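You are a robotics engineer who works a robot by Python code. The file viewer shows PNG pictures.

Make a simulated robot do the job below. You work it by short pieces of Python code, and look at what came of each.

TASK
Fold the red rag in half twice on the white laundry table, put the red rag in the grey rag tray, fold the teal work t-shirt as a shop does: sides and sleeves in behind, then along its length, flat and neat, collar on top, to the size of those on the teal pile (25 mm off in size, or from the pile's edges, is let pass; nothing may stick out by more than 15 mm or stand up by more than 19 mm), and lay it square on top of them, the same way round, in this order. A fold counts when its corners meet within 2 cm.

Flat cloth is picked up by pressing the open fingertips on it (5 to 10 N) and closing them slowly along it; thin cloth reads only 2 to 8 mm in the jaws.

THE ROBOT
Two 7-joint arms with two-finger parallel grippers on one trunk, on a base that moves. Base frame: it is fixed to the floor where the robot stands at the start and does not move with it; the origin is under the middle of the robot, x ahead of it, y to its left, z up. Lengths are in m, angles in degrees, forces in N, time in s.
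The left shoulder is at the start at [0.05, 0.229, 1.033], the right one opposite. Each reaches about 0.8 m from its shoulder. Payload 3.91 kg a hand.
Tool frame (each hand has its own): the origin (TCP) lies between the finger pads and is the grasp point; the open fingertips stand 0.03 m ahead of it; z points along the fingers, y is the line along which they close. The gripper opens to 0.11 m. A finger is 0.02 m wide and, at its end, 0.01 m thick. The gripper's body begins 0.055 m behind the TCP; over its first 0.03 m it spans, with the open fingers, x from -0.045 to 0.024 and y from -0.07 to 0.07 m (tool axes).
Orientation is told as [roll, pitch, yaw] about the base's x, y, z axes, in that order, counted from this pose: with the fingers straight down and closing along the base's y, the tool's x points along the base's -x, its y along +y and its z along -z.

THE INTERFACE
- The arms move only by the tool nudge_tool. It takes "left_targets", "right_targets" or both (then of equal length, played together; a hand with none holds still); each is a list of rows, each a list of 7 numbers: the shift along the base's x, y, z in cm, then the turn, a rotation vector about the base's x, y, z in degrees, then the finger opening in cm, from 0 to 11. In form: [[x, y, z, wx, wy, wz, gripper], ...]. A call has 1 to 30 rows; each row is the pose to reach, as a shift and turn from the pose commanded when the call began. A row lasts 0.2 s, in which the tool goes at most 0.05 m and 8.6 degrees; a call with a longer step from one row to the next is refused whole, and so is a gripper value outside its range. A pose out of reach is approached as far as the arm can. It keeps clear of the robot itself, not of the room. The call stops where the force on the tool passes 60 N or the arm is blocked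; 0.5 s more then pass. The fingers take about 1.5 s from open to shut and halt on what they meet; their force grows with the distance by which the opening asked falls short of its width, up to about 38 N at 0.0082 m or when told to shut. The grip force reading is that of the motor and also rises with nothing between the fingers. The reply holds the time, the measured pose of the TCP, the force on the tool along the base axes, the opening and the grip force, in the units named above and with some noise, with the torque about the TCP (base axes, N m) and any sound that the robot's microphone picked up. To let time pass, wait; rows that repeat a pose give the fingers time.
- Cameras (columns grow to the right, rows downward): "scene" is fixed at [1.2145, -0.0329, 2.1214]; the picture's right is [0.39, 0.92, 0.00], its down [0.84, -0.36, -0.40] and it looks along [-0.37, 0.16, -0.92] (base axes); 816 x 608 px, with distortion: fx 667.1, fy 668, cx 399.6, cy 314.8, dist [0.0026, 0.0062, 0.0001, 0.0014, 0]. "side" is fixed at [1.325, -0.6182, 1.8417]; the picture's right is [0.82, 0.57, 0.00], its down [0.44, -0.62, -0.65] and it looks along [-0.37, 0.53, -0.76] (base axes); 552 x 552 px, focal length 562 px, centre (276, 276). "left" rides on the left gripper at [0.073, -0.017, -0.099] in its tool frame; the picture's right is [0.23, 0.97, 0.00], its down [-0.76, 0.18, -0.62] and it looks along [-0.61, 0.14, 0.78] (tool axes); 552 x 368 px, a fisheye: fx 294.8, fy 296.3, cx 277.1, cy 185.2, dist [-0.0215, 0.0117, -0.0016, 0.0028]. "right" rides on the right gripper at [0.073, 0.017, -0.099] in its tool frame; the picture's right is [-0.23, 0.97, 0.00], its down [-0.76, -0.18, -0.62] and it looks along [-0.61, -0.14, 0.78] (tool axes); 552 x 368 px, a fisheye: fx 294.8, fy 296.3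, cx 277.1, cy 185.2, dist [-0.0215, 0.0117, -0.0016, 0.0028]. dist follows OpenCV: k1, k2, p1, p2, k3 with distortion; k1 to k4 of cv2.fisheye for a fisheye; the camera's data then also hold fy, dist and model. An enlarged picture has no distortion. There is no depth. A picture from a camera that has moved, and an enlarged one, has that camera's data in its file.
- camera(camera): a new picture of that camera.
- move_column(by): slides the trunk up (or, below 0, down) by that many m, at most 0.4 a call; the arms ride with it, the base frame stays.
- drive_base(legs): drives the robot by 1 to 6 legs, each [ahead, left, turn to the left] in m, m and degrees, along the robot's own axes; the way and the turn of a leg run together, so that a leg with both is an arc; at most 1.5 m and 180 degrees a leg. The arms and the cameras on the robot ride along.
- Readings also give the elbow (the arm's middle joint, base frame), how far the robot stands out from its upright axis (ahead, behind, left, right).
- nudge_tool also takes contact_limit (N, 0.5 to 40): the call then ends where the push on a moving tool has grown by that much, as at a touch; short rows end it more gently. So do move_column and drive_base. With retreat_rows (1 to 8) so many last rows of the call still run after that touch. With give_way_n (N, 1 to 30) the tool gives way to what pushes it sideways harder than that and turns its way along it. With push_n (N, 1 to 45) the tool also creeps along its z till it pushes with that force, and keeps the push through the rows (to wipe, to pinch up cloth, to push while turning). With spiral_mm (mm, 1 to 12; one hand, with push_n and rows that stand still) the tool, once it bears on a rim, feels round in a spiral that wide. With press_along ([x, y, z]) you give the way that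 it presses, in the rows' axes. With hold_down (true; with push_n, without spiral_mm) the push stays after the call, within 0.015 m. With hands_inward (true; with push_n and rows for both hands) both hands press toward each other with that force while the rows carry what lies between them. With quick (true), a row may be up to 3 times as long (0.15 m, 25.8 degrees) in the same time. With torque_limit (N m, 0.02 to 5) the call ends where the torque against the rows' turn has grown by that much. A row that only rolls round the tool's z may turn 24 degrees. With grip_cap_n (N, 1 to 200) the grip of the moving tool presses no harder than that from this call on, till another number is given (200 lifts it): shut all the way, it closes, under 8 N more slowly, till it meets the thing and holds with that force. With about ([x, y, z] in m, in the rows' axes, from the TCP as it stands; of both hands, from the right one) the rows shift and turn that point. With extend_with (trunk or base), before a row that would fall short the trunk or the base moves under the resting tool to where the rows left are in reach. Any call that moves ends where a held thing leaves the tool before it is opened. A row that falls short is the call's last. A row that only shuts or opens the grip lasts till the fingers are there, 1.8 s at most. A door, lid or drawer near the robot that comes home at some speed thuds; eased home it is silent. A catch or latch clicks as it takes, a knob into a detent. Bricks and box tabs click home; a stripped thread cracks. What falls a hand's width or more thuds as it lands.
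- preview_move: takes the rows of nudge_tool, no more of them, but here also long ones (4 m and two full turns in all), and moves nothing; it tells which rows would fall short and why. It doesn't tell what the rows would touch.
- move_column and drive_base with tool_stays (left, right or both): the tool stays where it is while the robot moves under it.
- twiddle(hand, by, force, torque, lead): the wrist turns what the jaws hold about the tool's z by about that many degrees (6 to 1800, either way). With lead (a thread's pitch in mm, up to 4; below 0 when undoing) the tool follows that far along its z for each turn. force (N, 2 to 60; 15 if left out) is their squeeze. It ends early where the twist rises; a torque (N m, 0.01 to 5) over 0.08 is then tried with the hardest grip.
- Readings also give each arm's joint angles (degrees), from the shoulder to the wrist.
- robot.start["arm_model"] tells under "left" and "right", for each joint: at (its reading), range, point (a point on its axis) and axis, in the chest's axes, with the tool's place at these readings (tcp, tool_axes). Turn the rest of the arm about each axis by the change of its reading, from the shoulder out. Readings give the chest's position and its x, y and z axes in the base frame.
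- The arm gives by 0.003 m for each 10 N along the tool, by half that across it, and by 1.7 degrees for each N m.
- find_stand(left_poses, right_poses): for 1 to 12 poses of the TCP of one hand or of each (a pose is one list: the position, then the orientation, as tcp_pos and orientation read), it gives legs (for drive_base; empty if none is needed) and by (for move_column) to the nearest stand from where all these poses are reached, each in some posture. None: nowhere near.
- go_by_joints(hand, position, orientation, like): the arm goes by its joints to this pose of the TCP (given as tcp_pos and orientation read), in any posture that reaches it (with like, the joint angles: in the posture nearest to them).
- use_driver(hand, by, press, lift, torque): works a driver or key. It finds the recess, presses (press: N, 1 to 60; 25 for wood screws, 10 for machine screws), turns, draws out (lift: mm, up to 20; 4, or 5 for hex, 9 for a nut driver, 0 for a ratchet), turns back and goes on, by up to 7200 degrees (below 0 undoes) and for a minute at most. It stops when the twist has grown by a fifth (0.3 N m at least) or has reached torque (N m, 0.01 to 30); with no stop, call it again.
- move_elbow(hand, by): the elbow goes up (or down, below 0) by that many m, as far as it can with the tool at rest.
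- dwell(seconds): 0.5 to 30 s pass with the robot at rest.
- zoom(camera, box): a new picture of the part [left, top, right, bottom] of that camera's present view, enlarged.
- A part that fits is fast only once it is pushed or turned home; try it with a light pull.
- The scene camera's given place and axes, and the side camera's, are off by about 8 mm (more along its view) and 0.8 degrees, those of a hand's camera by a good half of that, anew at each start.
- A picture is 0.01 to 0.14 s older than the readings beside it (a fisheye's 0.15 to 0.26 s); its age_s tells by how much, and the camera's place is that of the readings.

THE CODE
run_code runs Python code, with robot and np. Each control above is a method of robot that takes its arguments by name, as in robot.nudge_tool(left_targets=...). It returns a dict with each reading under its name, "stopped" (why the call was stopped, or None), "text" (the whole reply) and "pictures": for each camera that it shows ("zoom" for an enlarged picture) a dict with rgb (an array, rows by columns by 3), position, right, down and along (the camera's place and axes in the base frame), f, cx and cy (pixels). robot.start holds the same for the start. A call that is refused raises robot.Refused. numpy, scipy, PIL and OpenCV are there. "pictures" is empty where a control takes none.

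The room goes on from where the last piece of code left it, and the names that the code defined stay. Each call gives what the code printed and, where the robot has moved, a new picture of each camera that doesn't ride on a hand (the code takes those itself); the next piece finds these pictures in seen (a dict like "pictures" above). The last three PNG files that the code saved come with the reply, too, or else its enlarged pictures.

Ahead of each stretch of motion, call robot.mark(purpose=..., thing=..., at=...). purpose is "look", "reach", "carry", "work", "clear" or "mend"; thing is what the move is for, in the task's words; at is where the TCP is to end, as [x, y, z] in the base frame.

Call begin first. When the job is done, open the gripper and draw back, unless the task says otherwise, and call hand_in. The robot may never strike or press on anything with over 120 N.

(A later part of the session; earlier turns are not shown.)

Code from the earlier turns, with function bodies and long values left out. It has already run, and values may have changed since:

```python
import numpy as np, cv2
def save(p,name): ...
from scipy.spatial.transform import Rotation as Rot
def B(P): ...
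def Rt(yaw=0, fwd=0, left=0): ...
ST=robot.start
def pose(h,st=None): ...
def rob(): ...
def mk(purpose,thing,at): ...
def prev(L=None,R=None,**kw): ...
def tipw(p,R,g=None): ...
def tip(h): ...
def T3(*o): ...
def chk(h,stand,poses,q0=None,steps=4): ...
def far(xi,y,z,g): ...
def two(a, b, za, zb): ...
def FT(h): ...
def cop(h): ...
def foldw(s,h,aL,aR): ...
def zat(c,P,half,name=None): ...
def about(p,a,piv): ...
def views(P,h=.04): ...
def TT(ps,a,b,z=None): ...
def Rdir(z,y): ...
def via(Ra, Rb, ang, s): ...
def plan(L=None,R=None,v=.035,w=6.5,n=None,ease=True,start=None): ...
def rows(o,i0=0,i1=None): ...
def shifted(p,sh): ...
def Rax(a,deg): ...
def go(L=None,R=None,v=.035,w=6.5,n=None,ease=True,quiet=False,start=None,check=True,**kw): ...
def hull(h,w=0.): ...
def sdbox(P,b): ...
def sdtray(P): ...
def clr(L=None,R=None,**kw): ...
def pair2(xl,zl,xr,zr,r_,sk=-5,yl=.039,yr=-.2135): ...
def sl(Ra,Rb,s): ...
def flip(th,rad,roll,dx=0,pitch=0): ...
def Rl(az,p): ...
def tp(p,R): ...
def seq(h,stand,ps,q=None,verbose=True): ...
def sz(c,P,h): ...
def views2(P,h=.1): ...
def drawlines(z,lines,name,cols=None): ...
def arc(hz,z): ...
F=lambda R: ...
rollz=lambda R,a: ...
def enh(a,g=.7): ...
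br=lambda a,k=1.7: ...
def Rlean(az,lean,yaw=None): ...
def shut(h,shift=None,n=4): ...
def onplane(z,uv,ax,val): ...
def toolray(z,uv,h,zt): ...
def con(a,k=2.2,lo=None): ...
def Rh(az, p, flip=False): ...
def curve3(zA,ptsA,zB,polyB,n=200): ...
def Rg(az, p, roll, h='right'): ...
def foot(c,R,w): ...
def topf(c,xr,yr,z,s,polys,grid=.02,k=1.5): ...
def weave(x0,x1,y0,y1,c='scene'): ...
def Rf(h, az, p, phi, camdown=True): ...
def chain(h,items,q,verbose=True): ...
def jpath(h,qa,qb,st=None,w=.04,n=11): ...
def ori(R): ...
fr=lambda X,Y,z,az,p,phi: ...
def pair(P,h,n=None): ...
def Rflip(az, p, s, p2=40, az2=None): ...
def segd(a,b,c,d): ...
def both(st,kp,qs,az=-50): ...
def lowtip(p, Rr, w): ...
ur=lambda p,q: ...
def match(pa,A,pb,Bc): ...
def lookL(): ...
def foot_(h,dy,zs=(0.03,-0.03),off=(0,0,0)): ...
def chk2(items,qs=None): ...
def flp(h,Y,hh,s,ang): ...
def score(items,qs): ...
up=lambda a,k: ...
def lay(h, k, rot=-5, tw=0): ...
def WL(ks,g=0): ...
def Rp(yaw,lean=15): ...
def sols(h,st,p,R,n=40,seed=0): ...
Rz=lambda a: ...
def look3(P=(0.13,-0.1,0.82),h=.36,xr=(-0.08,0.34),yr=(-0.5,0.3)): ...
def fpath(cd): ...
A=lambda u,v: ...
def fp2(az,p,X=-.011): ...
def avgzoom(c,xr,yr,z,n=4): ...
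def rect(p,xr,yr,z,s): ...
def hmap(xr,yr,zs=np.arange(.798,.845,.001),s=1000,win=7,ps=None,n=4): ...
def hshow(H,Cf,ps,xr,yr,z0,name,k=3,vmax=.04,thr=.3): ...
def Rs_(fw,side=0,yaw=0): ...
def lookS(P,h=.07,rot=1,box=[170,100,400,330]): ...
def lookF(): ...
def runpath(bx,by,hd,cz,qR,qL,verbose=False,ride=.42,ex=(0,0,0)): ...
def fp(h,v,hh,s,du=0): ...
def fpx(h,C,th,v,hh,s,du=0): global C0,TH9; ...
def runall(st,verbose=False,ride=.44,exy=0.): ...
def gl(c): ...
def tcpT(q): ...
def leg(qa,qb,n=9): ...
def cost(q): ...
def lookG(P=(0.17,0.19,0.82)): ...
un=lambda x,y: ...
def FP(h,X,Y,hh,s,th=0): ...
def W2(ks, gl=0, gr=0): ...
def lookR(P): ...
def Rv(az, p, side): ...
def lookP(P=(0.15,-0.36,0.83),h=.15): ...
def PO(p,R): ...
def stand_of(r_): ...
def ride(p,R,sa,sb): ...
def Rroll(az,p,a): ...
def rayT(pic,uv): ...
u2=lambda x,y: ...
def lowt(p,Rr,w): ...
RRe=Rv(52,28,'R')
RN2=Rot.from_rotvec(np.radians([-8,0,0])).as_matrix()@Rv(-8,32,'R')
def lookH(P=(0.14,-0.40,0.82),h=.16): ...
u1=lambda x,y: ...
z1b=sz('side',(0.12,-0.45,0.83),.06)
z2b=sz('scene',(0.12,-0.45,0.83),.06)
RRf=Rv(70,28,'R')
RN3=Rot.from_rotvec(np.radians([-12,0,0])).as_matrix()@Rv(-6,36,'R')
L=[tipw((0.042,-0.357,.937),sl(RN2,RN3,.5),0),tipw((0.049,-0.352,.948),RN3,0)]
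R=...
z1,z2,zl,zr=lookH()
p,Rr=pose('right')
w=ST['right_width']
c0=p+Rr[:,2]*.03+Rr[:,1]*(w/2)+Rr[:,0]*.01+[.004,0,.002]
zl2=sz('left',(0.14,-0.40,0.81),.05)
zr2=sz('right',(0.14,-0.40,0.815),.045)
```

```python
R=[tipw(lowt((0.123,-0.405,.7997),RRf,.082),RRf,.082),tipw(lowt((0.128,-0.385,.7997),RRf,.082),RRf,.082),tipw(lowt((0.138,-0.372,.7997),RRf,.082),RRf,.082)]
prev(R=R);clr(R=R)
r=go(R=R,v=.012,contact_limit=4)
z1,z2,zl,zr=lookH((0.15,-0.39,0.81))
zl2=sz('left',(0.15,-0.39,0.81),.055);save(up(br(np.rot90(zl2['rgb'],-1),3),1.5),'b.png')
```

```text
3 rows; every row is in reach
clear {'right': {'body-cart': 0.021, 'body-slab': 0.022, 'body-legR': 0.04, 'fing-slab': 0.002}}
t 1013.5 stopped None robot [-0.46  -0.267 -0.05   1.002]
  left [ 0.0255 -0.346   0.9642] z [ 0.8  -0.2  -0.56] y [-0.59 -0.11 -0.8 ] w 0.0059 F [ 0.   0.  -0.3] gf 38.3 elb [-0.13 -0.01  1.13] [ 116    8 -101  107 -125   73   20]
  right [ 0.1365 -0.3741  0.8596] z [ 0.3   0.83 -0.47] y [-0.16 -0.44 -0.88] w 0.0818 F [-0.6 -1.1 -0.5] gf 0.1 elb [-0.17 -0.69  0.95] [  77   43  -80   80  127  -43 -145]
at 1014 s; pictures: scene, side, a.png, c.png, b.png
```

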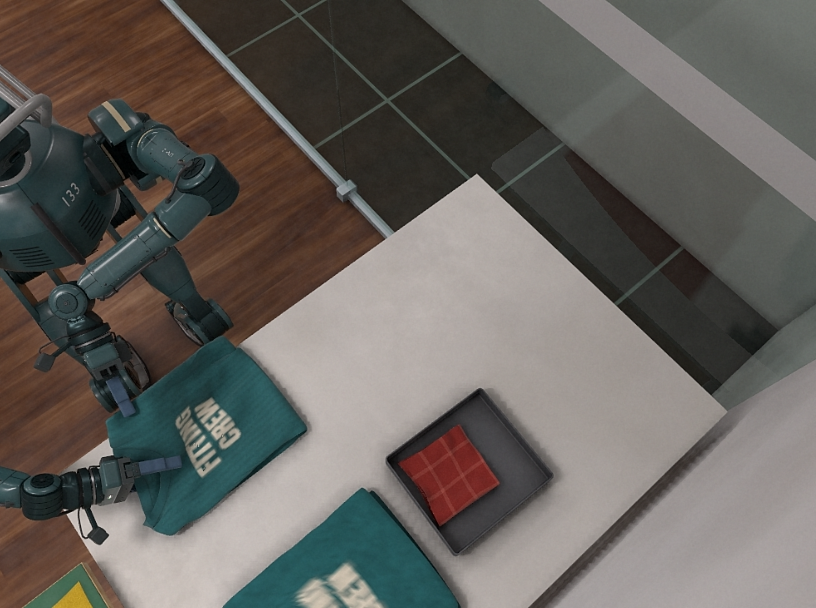

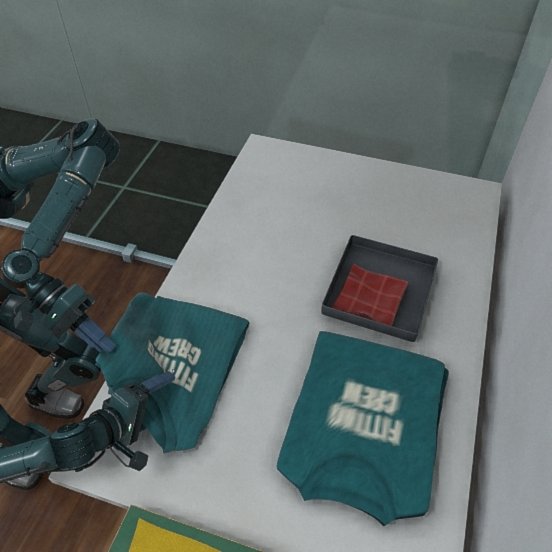

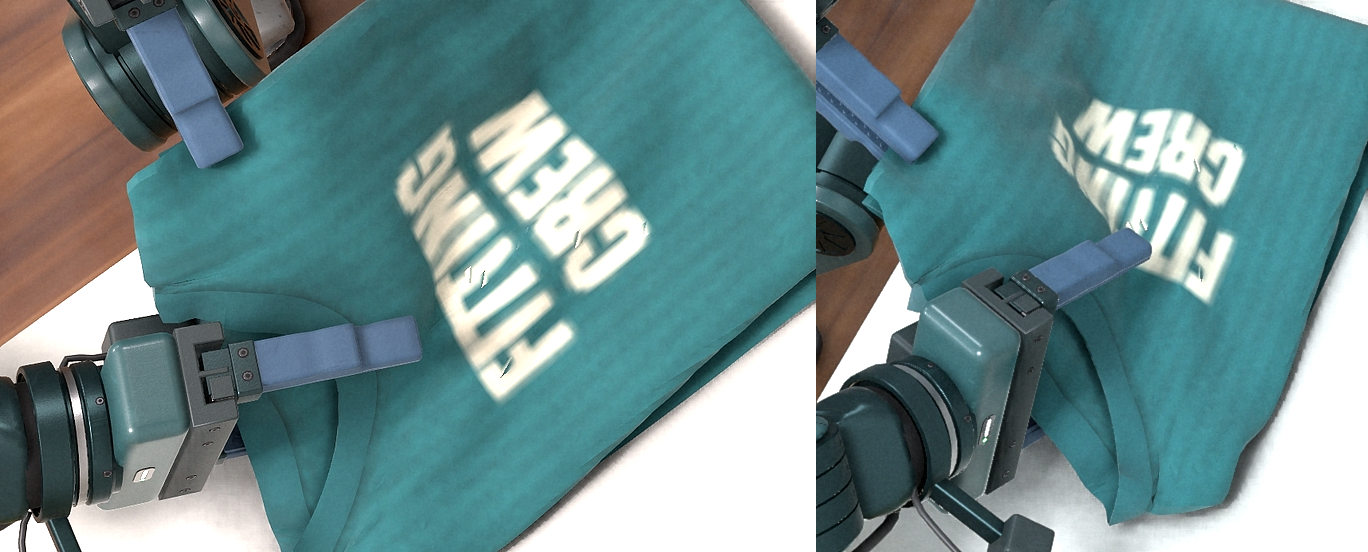

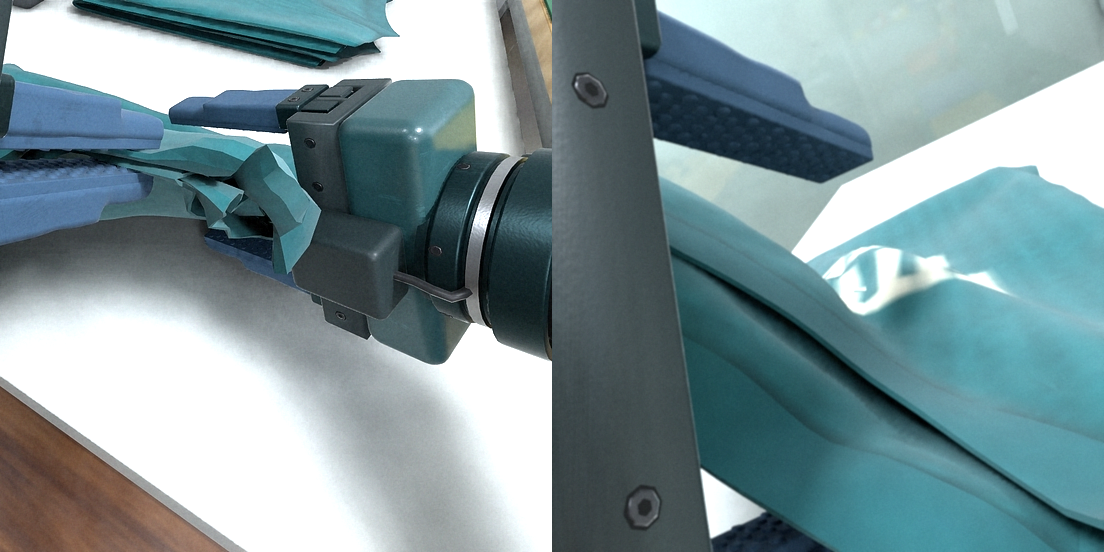

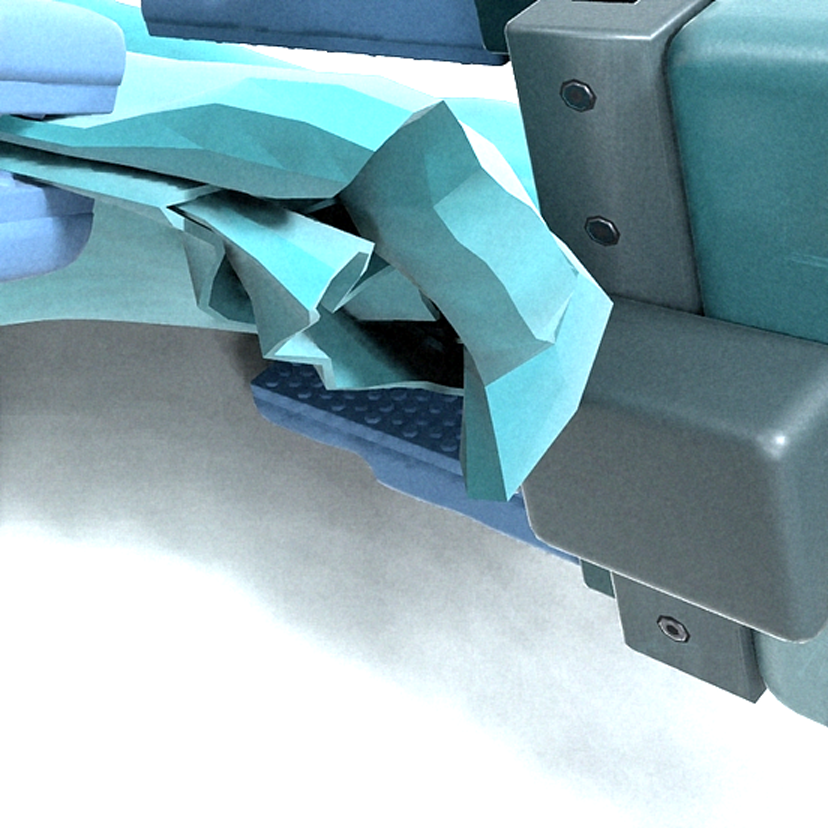

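```python
Ra_,Rb_,Rc_=Rv(63,28,'R'),Rv(55,28,'R'),Rv(49,28,'R')
R=[tipw(lowt((0.158,-0.367,.7997),Ra_,.08),Ra_,.08),tipw(lowt((0.178,-0.365,.8),Rb_,.078),Rb_,.078)]
prev(R=R);clr(R=R)
r=go(R=R,v=.008,w=3,contact_limit=4)
z1,z2,zl,zr=lookH((0.17,-0.39,0.81))
def footR(off=(.004,0,.002)):
    p,Rr=pose('right');w=ST['right_width'];s_=np.sign(-Rr[2,1])
    return [p+Rr[:,2]*z+Rr[:,1]*s_*(w/2)+Rr[:,0]*x+off for x,z in ((-.01,-.03),(-.01,.03),(.01,.03),(.01,-.03))]
save(topf('scene',(0.06,0.28),(-0.47,-0.25),0.825,3000,[footR()]),'b.png')
```

```text
3 rows; every row is in reach
clear {'right': {'body-slab': 0.023, 'fing-slab': 0.002}}
t 1015.8 stopped None robot [-0.46  -0.267 -0.05   1.002]
  left [ 0.0254 -0.3459  0.9642] z [ 0.8  -0.2  -0.56] y [-0.59 -0.11 -0.8 ] w 0.0059 F [ 0.2 -0.2 -0.7] gf 38.0 elb [-0.13 -0.01  1.13] [ 116    8 -102  107 -125   73   20]
  right [ 0.1762 -0.3674  0.8568] z [ 0.5   0.73 -0.47] y [-0.27 -0.38 -0.88] w 0.0789 F [-0.6 -0.9 -0.6] gf 0.1 elb [-0.16 -0.68  0.97] [  83   40  -89   80  117  -28 -126]
at 1016 s; pictures: scene, side, a.png, c.png, b.png
```

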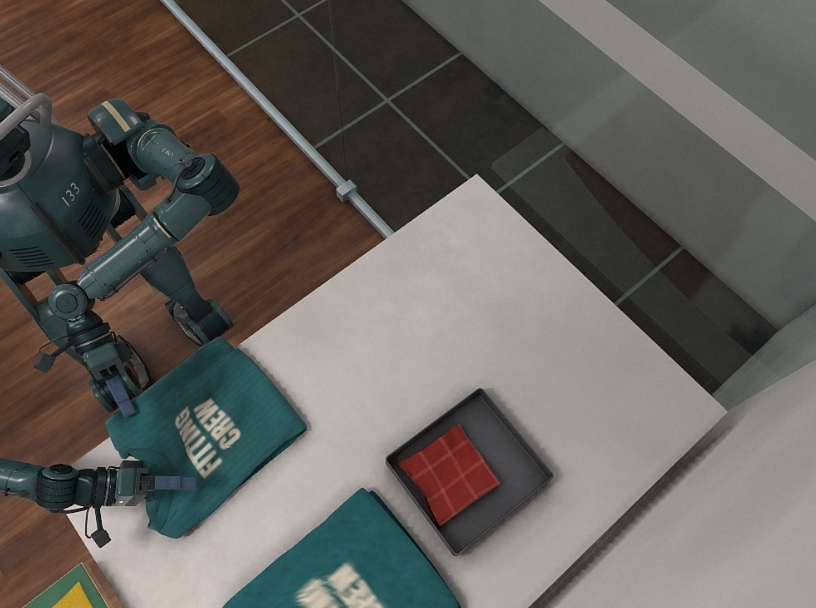

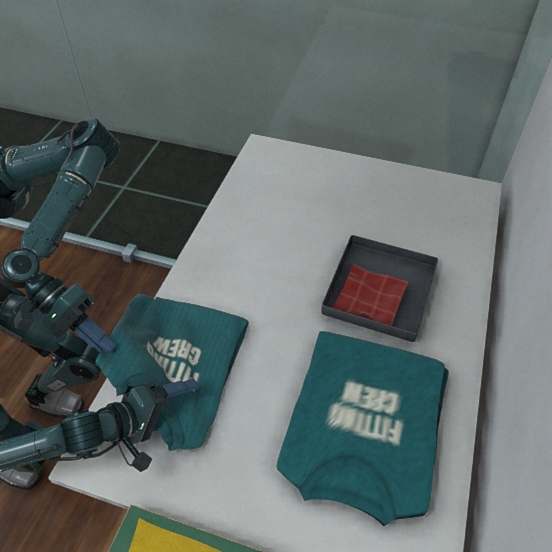

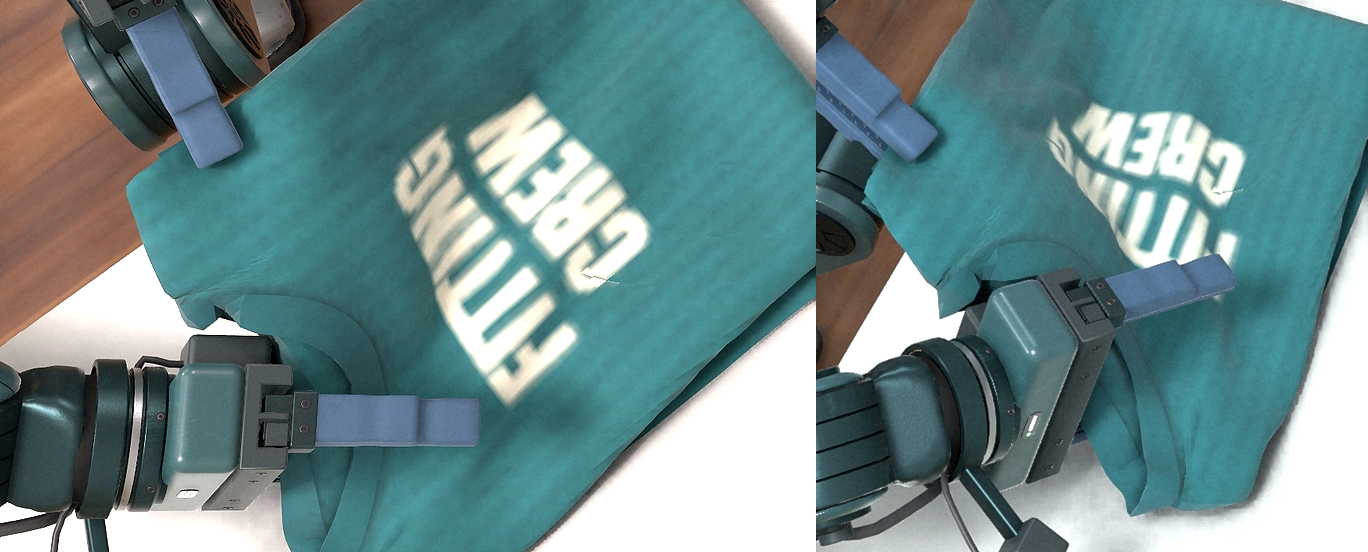

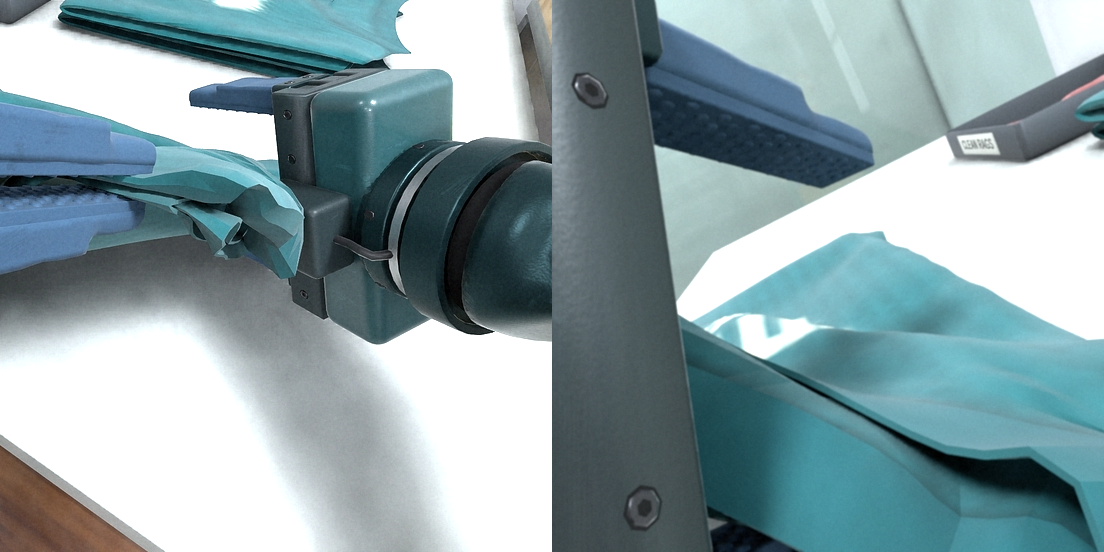

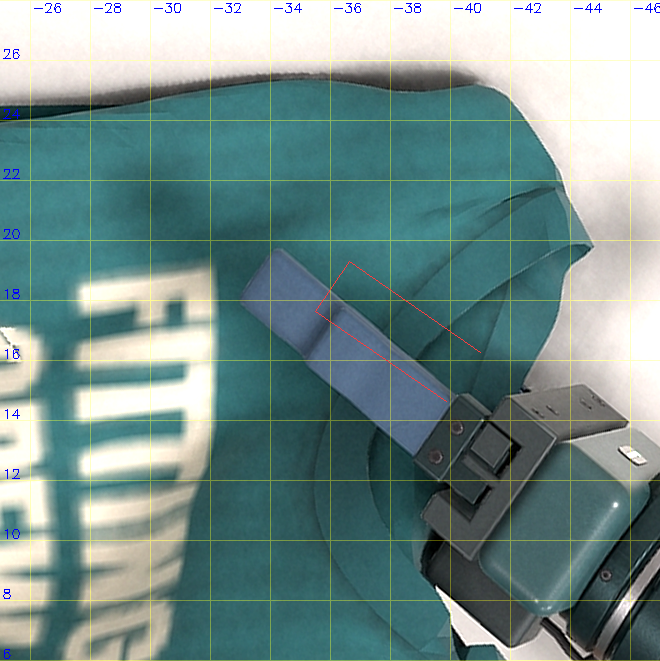

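```python
R=[tipw(lowt((0.193,-0.365,.8003),sl(Rb_,Rc_,.5),.074),sl(Rb_,Rc_,.5),.074),tipw(lowt((0.208,-0.365,.801),Rc_,.07),Rc_,.07)]
L=[tipw((0.039,-0.357,.936),sl(RN3,RN2,.5),0),tipw((0.029,-0.362,.922),RN2,0)]
prev(L,R)
r=go(L,R,v=.008,w=3,contact_limit=4)
z1,z2,zl,zr=lookH((0.19,-0.39,0.81))
save(topf('scene',(0.06,0.28),(-0.47,-0.25),0.825,3000,[footR()]),'b.png')
zs_=sz('side',(0.22,-0.39,0.815),.05);zc_=sz('scene',(0.22,-0.39,0.815),.05);save(np.hstack([br(zc_['rgb'][:552],2),br(zs_['rgb'],2)]),'a.png')
```

```text
2 rows; every row is in reach
t 1018.1 stopped None robot [-0.46  -0.267 -0.05   1.003]
  left [ 0.0038 -0.3565  0.9379] z [ 0.84 -0.19 -0.51] y [-0.53 -0.05 -0.85] w 0.0059 F [ 0.3 -0.1 -0.5] gf 38.4 elb [-0.13 -0.04  1.13] [ 116    4 -106  110 -131   77   26]
  right [ 0.2041 -0.3697  0.8545] z [ 0.58  0.66 -0.47] y [-0.31 -0.36 -0.88] w 0.069 F [-0.8 -1.2 -0.4] gf 0.2 elb [-0.15 -0.67  0.98] [  85   37  -93   75  111  -23 -117]
at 1018 s; pictures: scene, side, c.png, b.png, a.png
```

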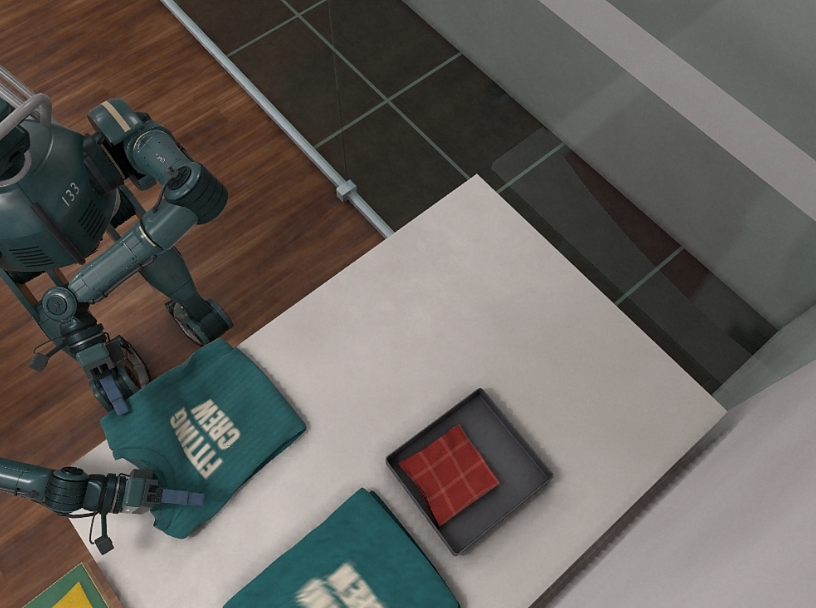

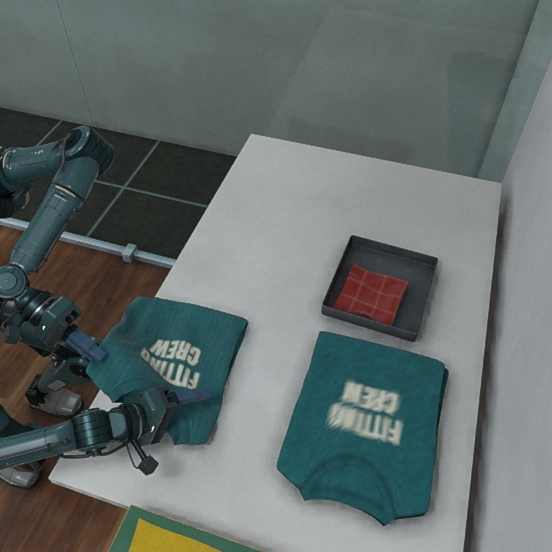

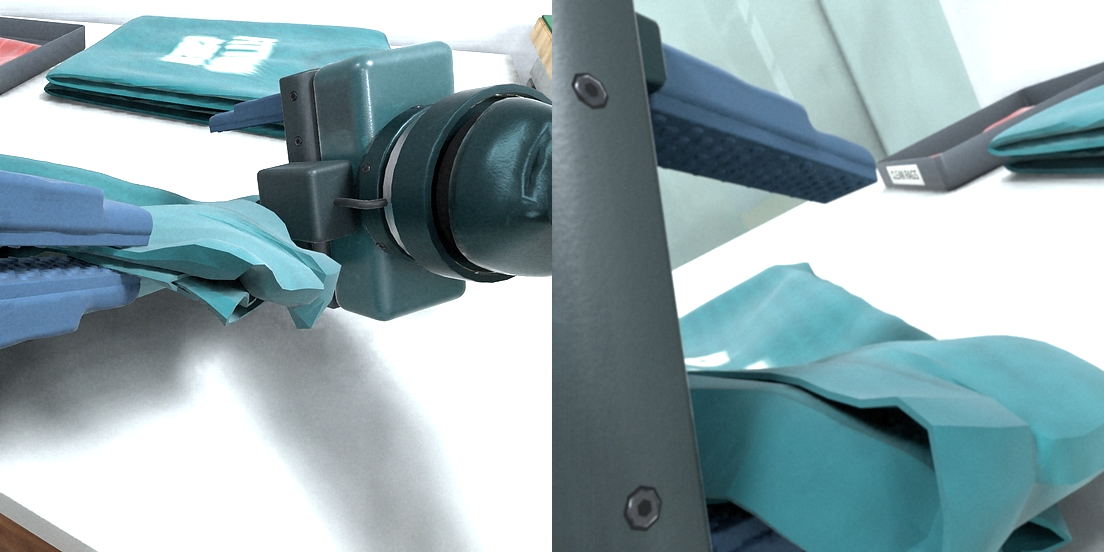

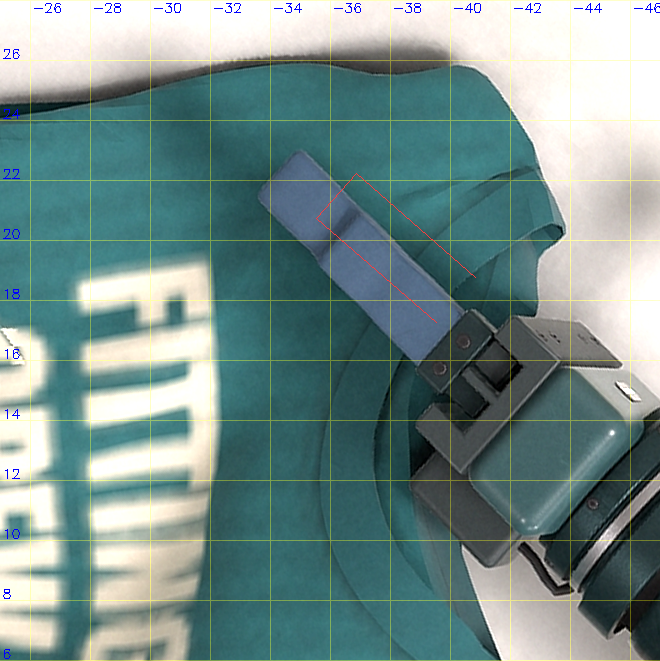

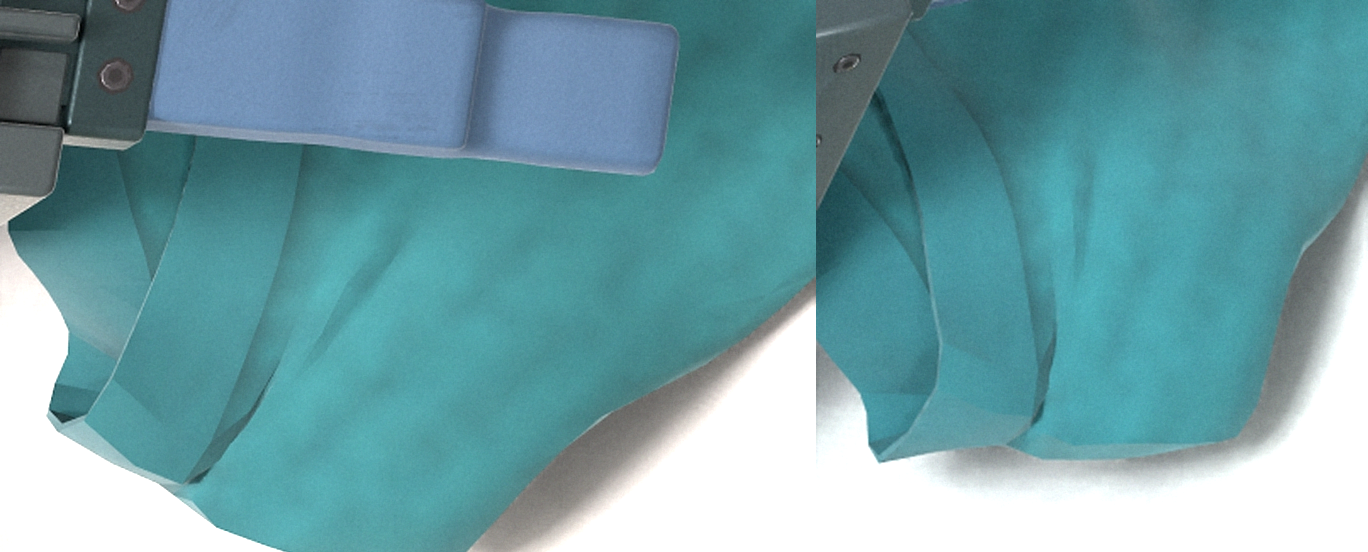

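```python
t=tip('right');TF=np.array([0.2165,-0.359,0.829]);print(t)
r=go(R=[tipw(t*.5+TF*.5,Rc_,.042),tipw(TF,Rc_,.016)],n=4,ease=False,quiet=True)
r=go(R=[tipw(TF,Rc_,0)],n=1,quiet=True)
r=go(R=[(None,None,0)],n=2)
z1,z2,zl,zr=lookH((0.19,-0.39,0.81))
```

```text
[ 0.2215 -0.3497  0.8404]
t 1020.9 stopped None robot [-0.46  -0.267 -0.05   1.003]
  left [ 0.0039 -0.3564  0.9382] z [ 0.84 -0.19 -0.51] y [-0.53 -0.05 -0.85] w 0.0059 F [ 0.4 -0.  -0.4] gf 38.4 elb [-0.13 -0.04  1.13] [ 116    4 -105  110 -131   77   26]
  right [ 0.1986 -0.379   0.8425] z [ 0.58  0.67 -0.47] y [-0.31 -0.36 -0.88] w 0.0073 F [-0.7 -1.2 -0.5] gf 18.9 elb [-0.16 -0.67  0.97] [  84   38  -92   77  111  -23 -118]
at 1021 s; pictures: scene, side, a.png, c.png
```

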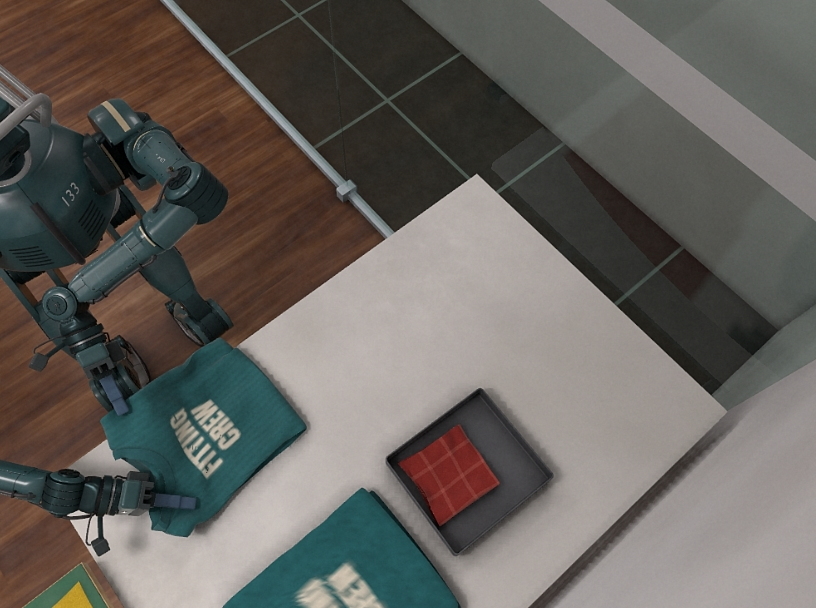

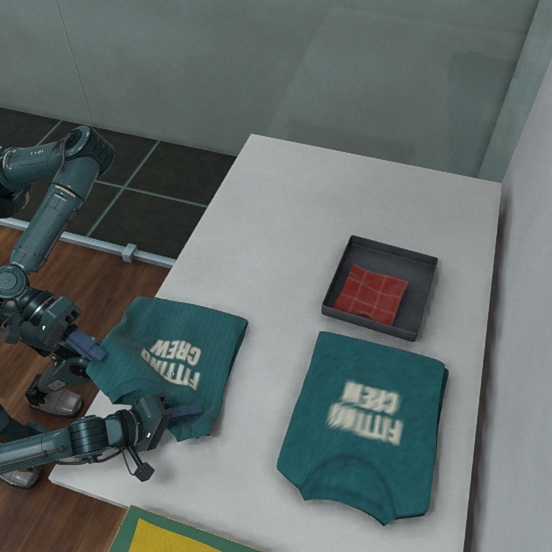

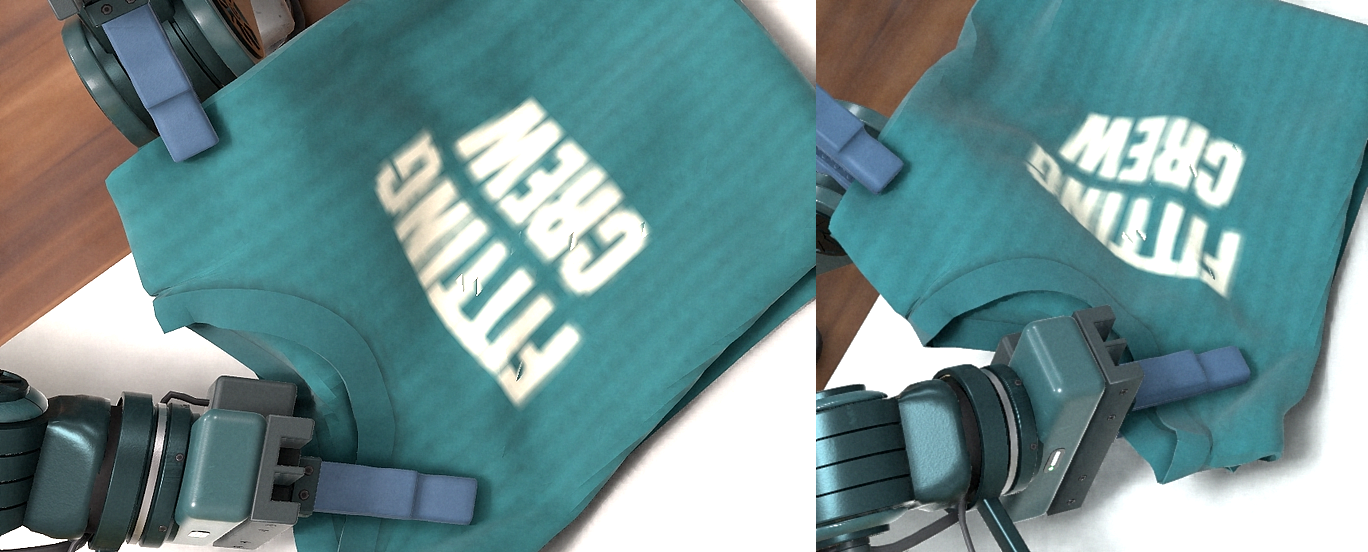

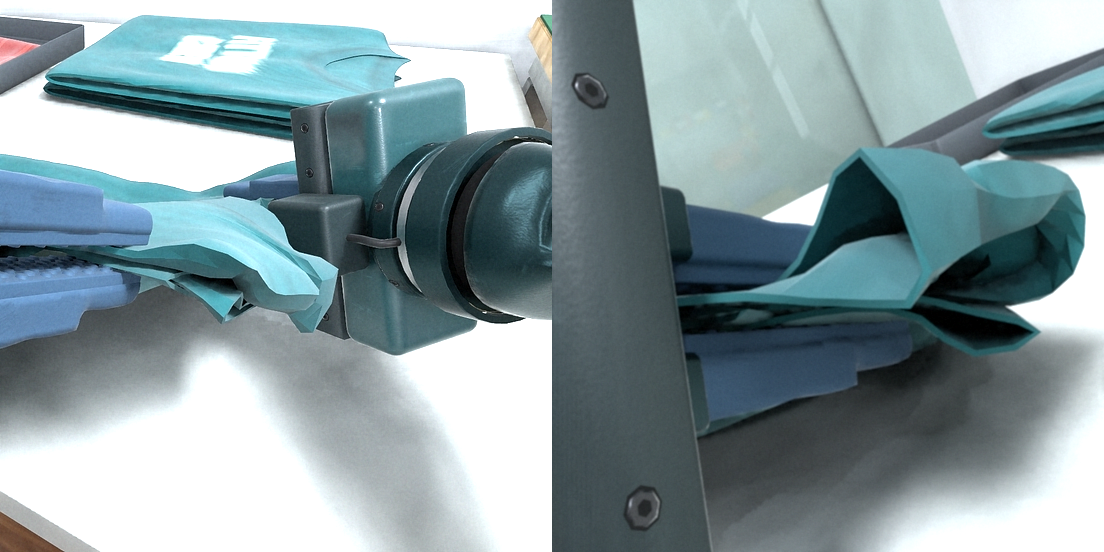

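```python
RN4=Rv(-8,26,'R')
L=[tipw((0.014,-0.37,.875),sl(RN2,RN4,.5),0),tipw((0.008,-0.376,.823),RN4,0)]
mk('clear','teal work t-shirt',(-0.06,-0.36,0.86))
r=go(L,v=.02,quiet=True)
r=go([tipw((0.013,-0.377,.833),RN4,.034)],n=3,quiet=True)
r=go([tipw((-0.015,-0.373,.832),RN4,.036),tipw((-0.05,-0.365,.836),RN4,.04),tipw((-0.055,-0.345,.875),RN4,.045)],v=.016)
z1,z2=lookP((0.12,-0.25,0.83),.2)
za=sz('scene',(0.22,-0.12,0.815),.06);zb=sz('side',(0.22,-0.12,0.815),.06);save(np.hstack([br(za['rgb'][:552],1.8),br(zb['rgb'],1.8)]),'c.png')
```

```text
t 1026.2 stopped None robot [-0.46  -0.267 -0.05   1.003]
  left [-0.0809 -0.3417  0.8884] z [ 0.89 -0.12 -0.44] y [-0.44  0.06 -0.9 ] w 0.0442 F [ 0.1 -0.2  0.1] gf 0.1 elb [-0.13 -0.09  1.12] [ 114   -6 -109  124 -135   96   38]
  right [ 0.1987 -0.3793  0.8425] z [ 0.58  0.66 -0.47] y [-0.31 -0.35 -0.88] w 0.0073 F [-0.4 -1.1 -0.6] gf 19.2 elb [-0.16 -0.67  0.97] [  83   38  -92   77  111  -23 -118]
at 1026 s; pictures: scene, side, a.png, b.png, c.png
```

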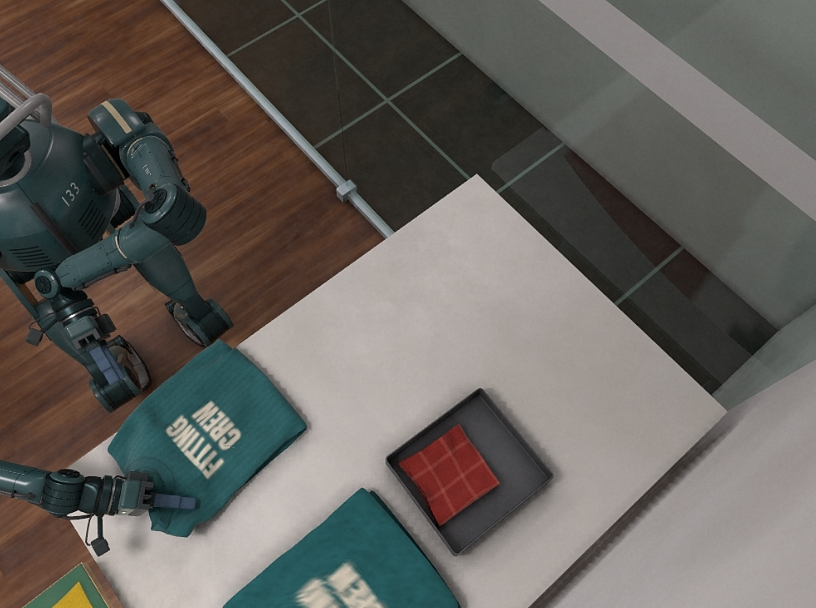

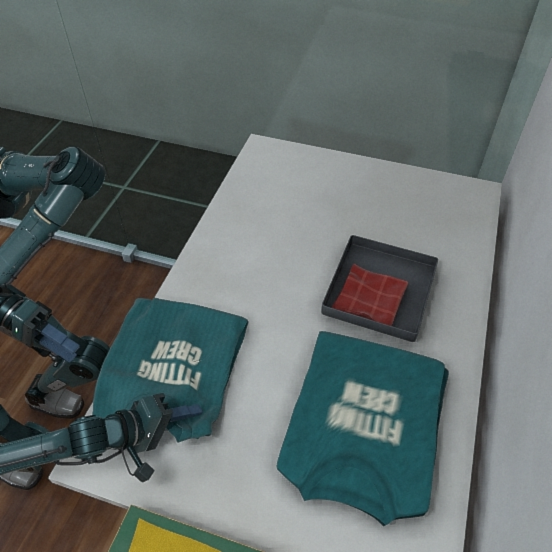

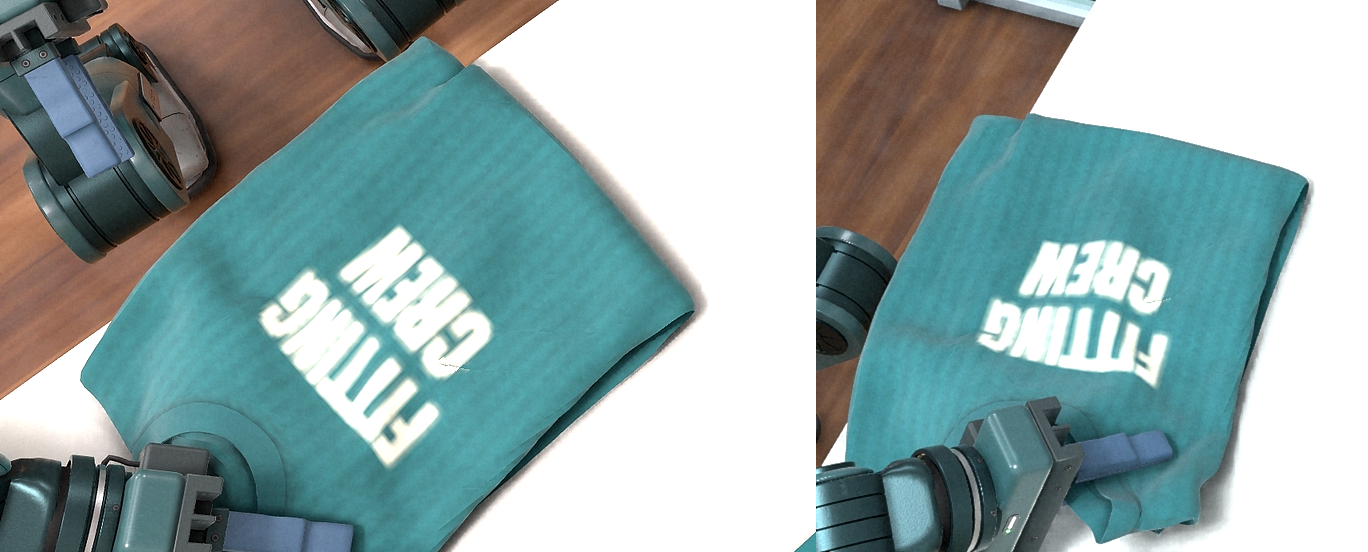

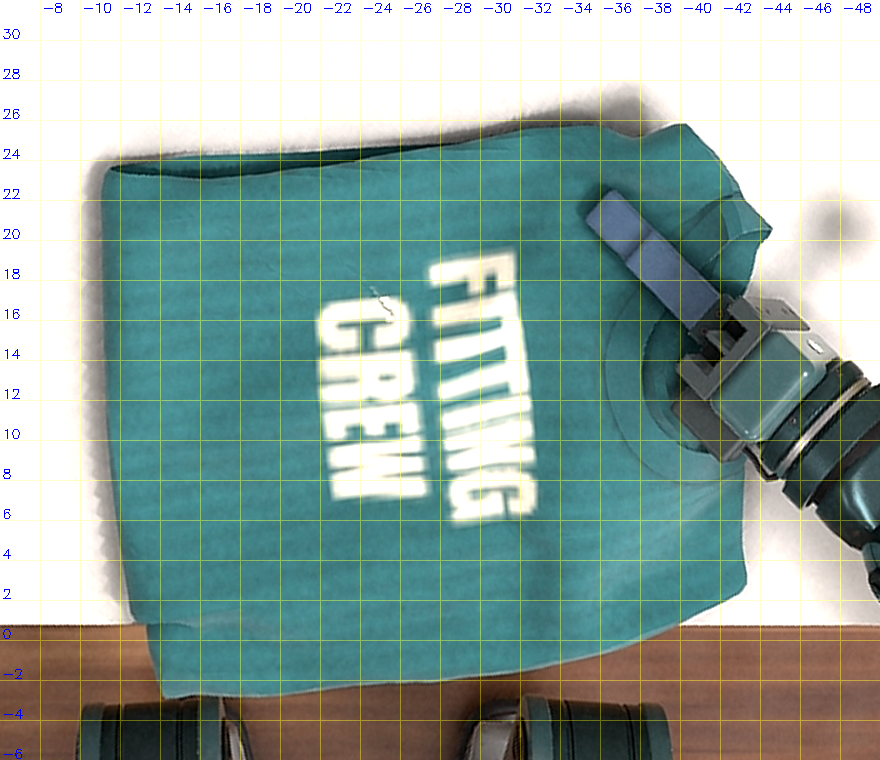

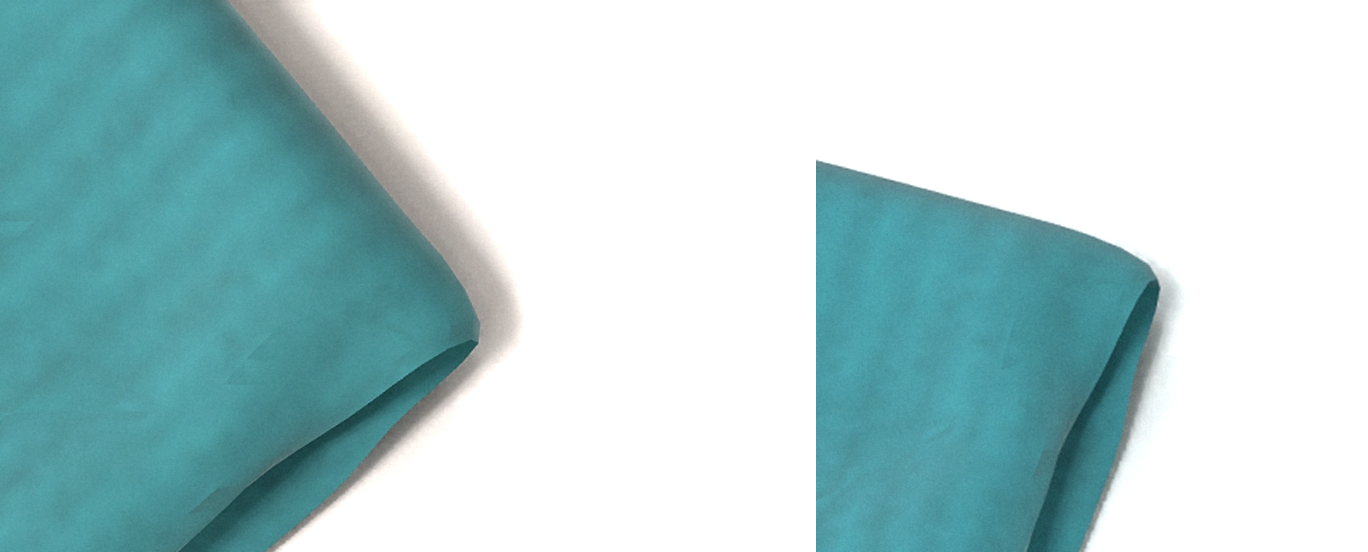

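```python
RB=Rv(-52,28,'L');db=np.array([np.cos(np.radians(-52)),np.sin(np.radians(-52)),0])
Rm1=Rz(-15)@Rt(180,42)
Rl0=pose('left')[1]
L=[tipw((-0.02,-0.28,.905),sl(Rl0,Rm1,.6),.05),tipw((0.05,-0.17,.915),Rm1,.055),tipw((0.135,-0.065,.885),sl(Rm1,RB,.7),.06),tipw(lowt((0.177,-0.072,.808),RB,.062),RB,.062)]
prev(L,w=8);clr(L)
q=chain('left',[(tuple(rob()),w[0]+w[1][:,2]*.03,w[1]) for w in L]+[(tuple(rob()),(0.22,-0.14,.82),RB),((-.15,-.255,0,1.0),(0.53,-0.13,.88),RB),((-.15,-.255,0,1.0),(0.64,-0.13,.85),Rv(-44,28,'L'))],np.array(ST['left_joint angles'],float))
```

```text
24 rows; every row is in reach
clear {'left': {'body-slab': 0.024, 'fing-slab': 0.01}}
   [-0.02  -0.28   0.905] err 0.0 marg 20 [ 105.   16.  -93.  124. -126.   94.   63.] elb [-0.12  0.03  1.08]
   [ 0.05  -0.17   0.915] err 0.0 marg 24 [  97.   42.  -83.  120. -117.   79.   65.] elb [-0.17  0.16  1.03]
   [ 0.135 -0.065  0.885] err 0.0001 marg 48 [ 78.  59. -71.  96. -83.  49.  53.] elb [-0.24  0.22  0.97]
   [ 0.189 -0.087  0.844] err 0.0 marg 64 [ 69.  50. -67.  80. -69.  40.  49.] elb [-0.21  0.19  0.93]
   [ 0.22 -0.14  0.82] err 0.0002 marg 62 [ 70.  39. -70.  71. -72.  37.  50.] elb [-0.17  0.14  0.92]
   [ 0.53 -0.13  0.88] err 0.0001 marg 63 [ 77.  40. -70.  73. -74.  41.  57.] elb [0.14 0.16 0.95]
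   [ 0.64 -0.13  0.85] err 0.0001 marg 25 [ 80.  15. -65.  27. -68.  44.  36.] elb [0.2  0.04 0.96]
at 1026 s; pictures: scene, side
```

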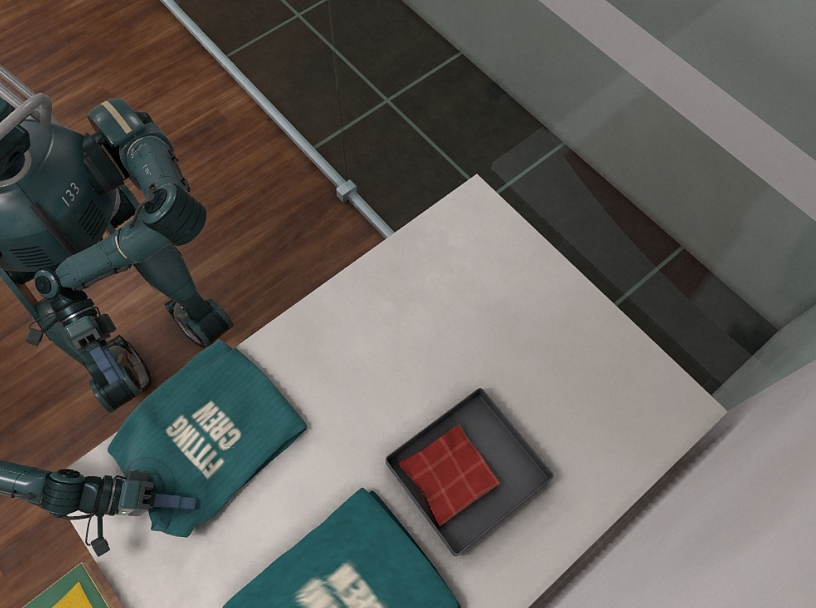

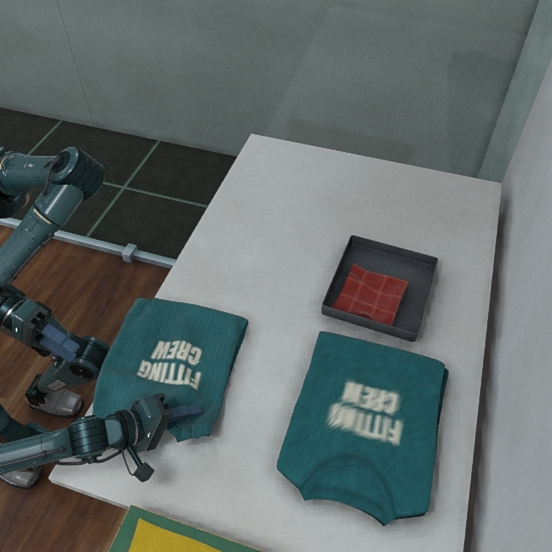

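```python
mk('reach','teal work t-shirt',(0.2,-0.11,0.84))
r=go(L,v=.032,w=8)
def lookB(P=(0.215,-0.115,0.81),h=.055):
    z1=sz('side',P,h);z2=sz('scene',P,h)
    save(np.hstack([br(z2['rgb'][:552],1.7),br(z1['rgb'],1.7)]),'a.png')
    zl=robot.zoom(camera='left',box=[160,70,390,300])['pictures']['zoom'];zl['cam']='left'
    save(up(br(np.rot90(zl['rgb'],1),1.7),1.5),'c.png');return z1,z2,zl
z1,z2,zl=lookB((0.205,-0.1,0.81))
```

```text
t 1031.5 stopped None robot [-0.46  -0.267 -0.05   1.003]
  left [ 0.172  -0.0668  0.8579] z [ 0.54 -0.7  -0.47] y [ 0.29 -0.37  0.88] w 0.062 F [-0.2 -0.   0.2] gf 0.1 elb [-0.21  0.19  0.94] [ 70  50 -69  80 -68  39  49]
  right [ 0.1987 -0.3793  0.8426] z [ 0.58  0.66 -0.47] y [-0.31 -0.35 -0.88] w 0.0073 F [-0.3 -1.  -0.2] gf 19.0 elb [-0.16 -0.67  0.98] [  84   38  -93   77  112  -22 -119]
at 1031 s; pictures: scene, side, a.png, c.png
```

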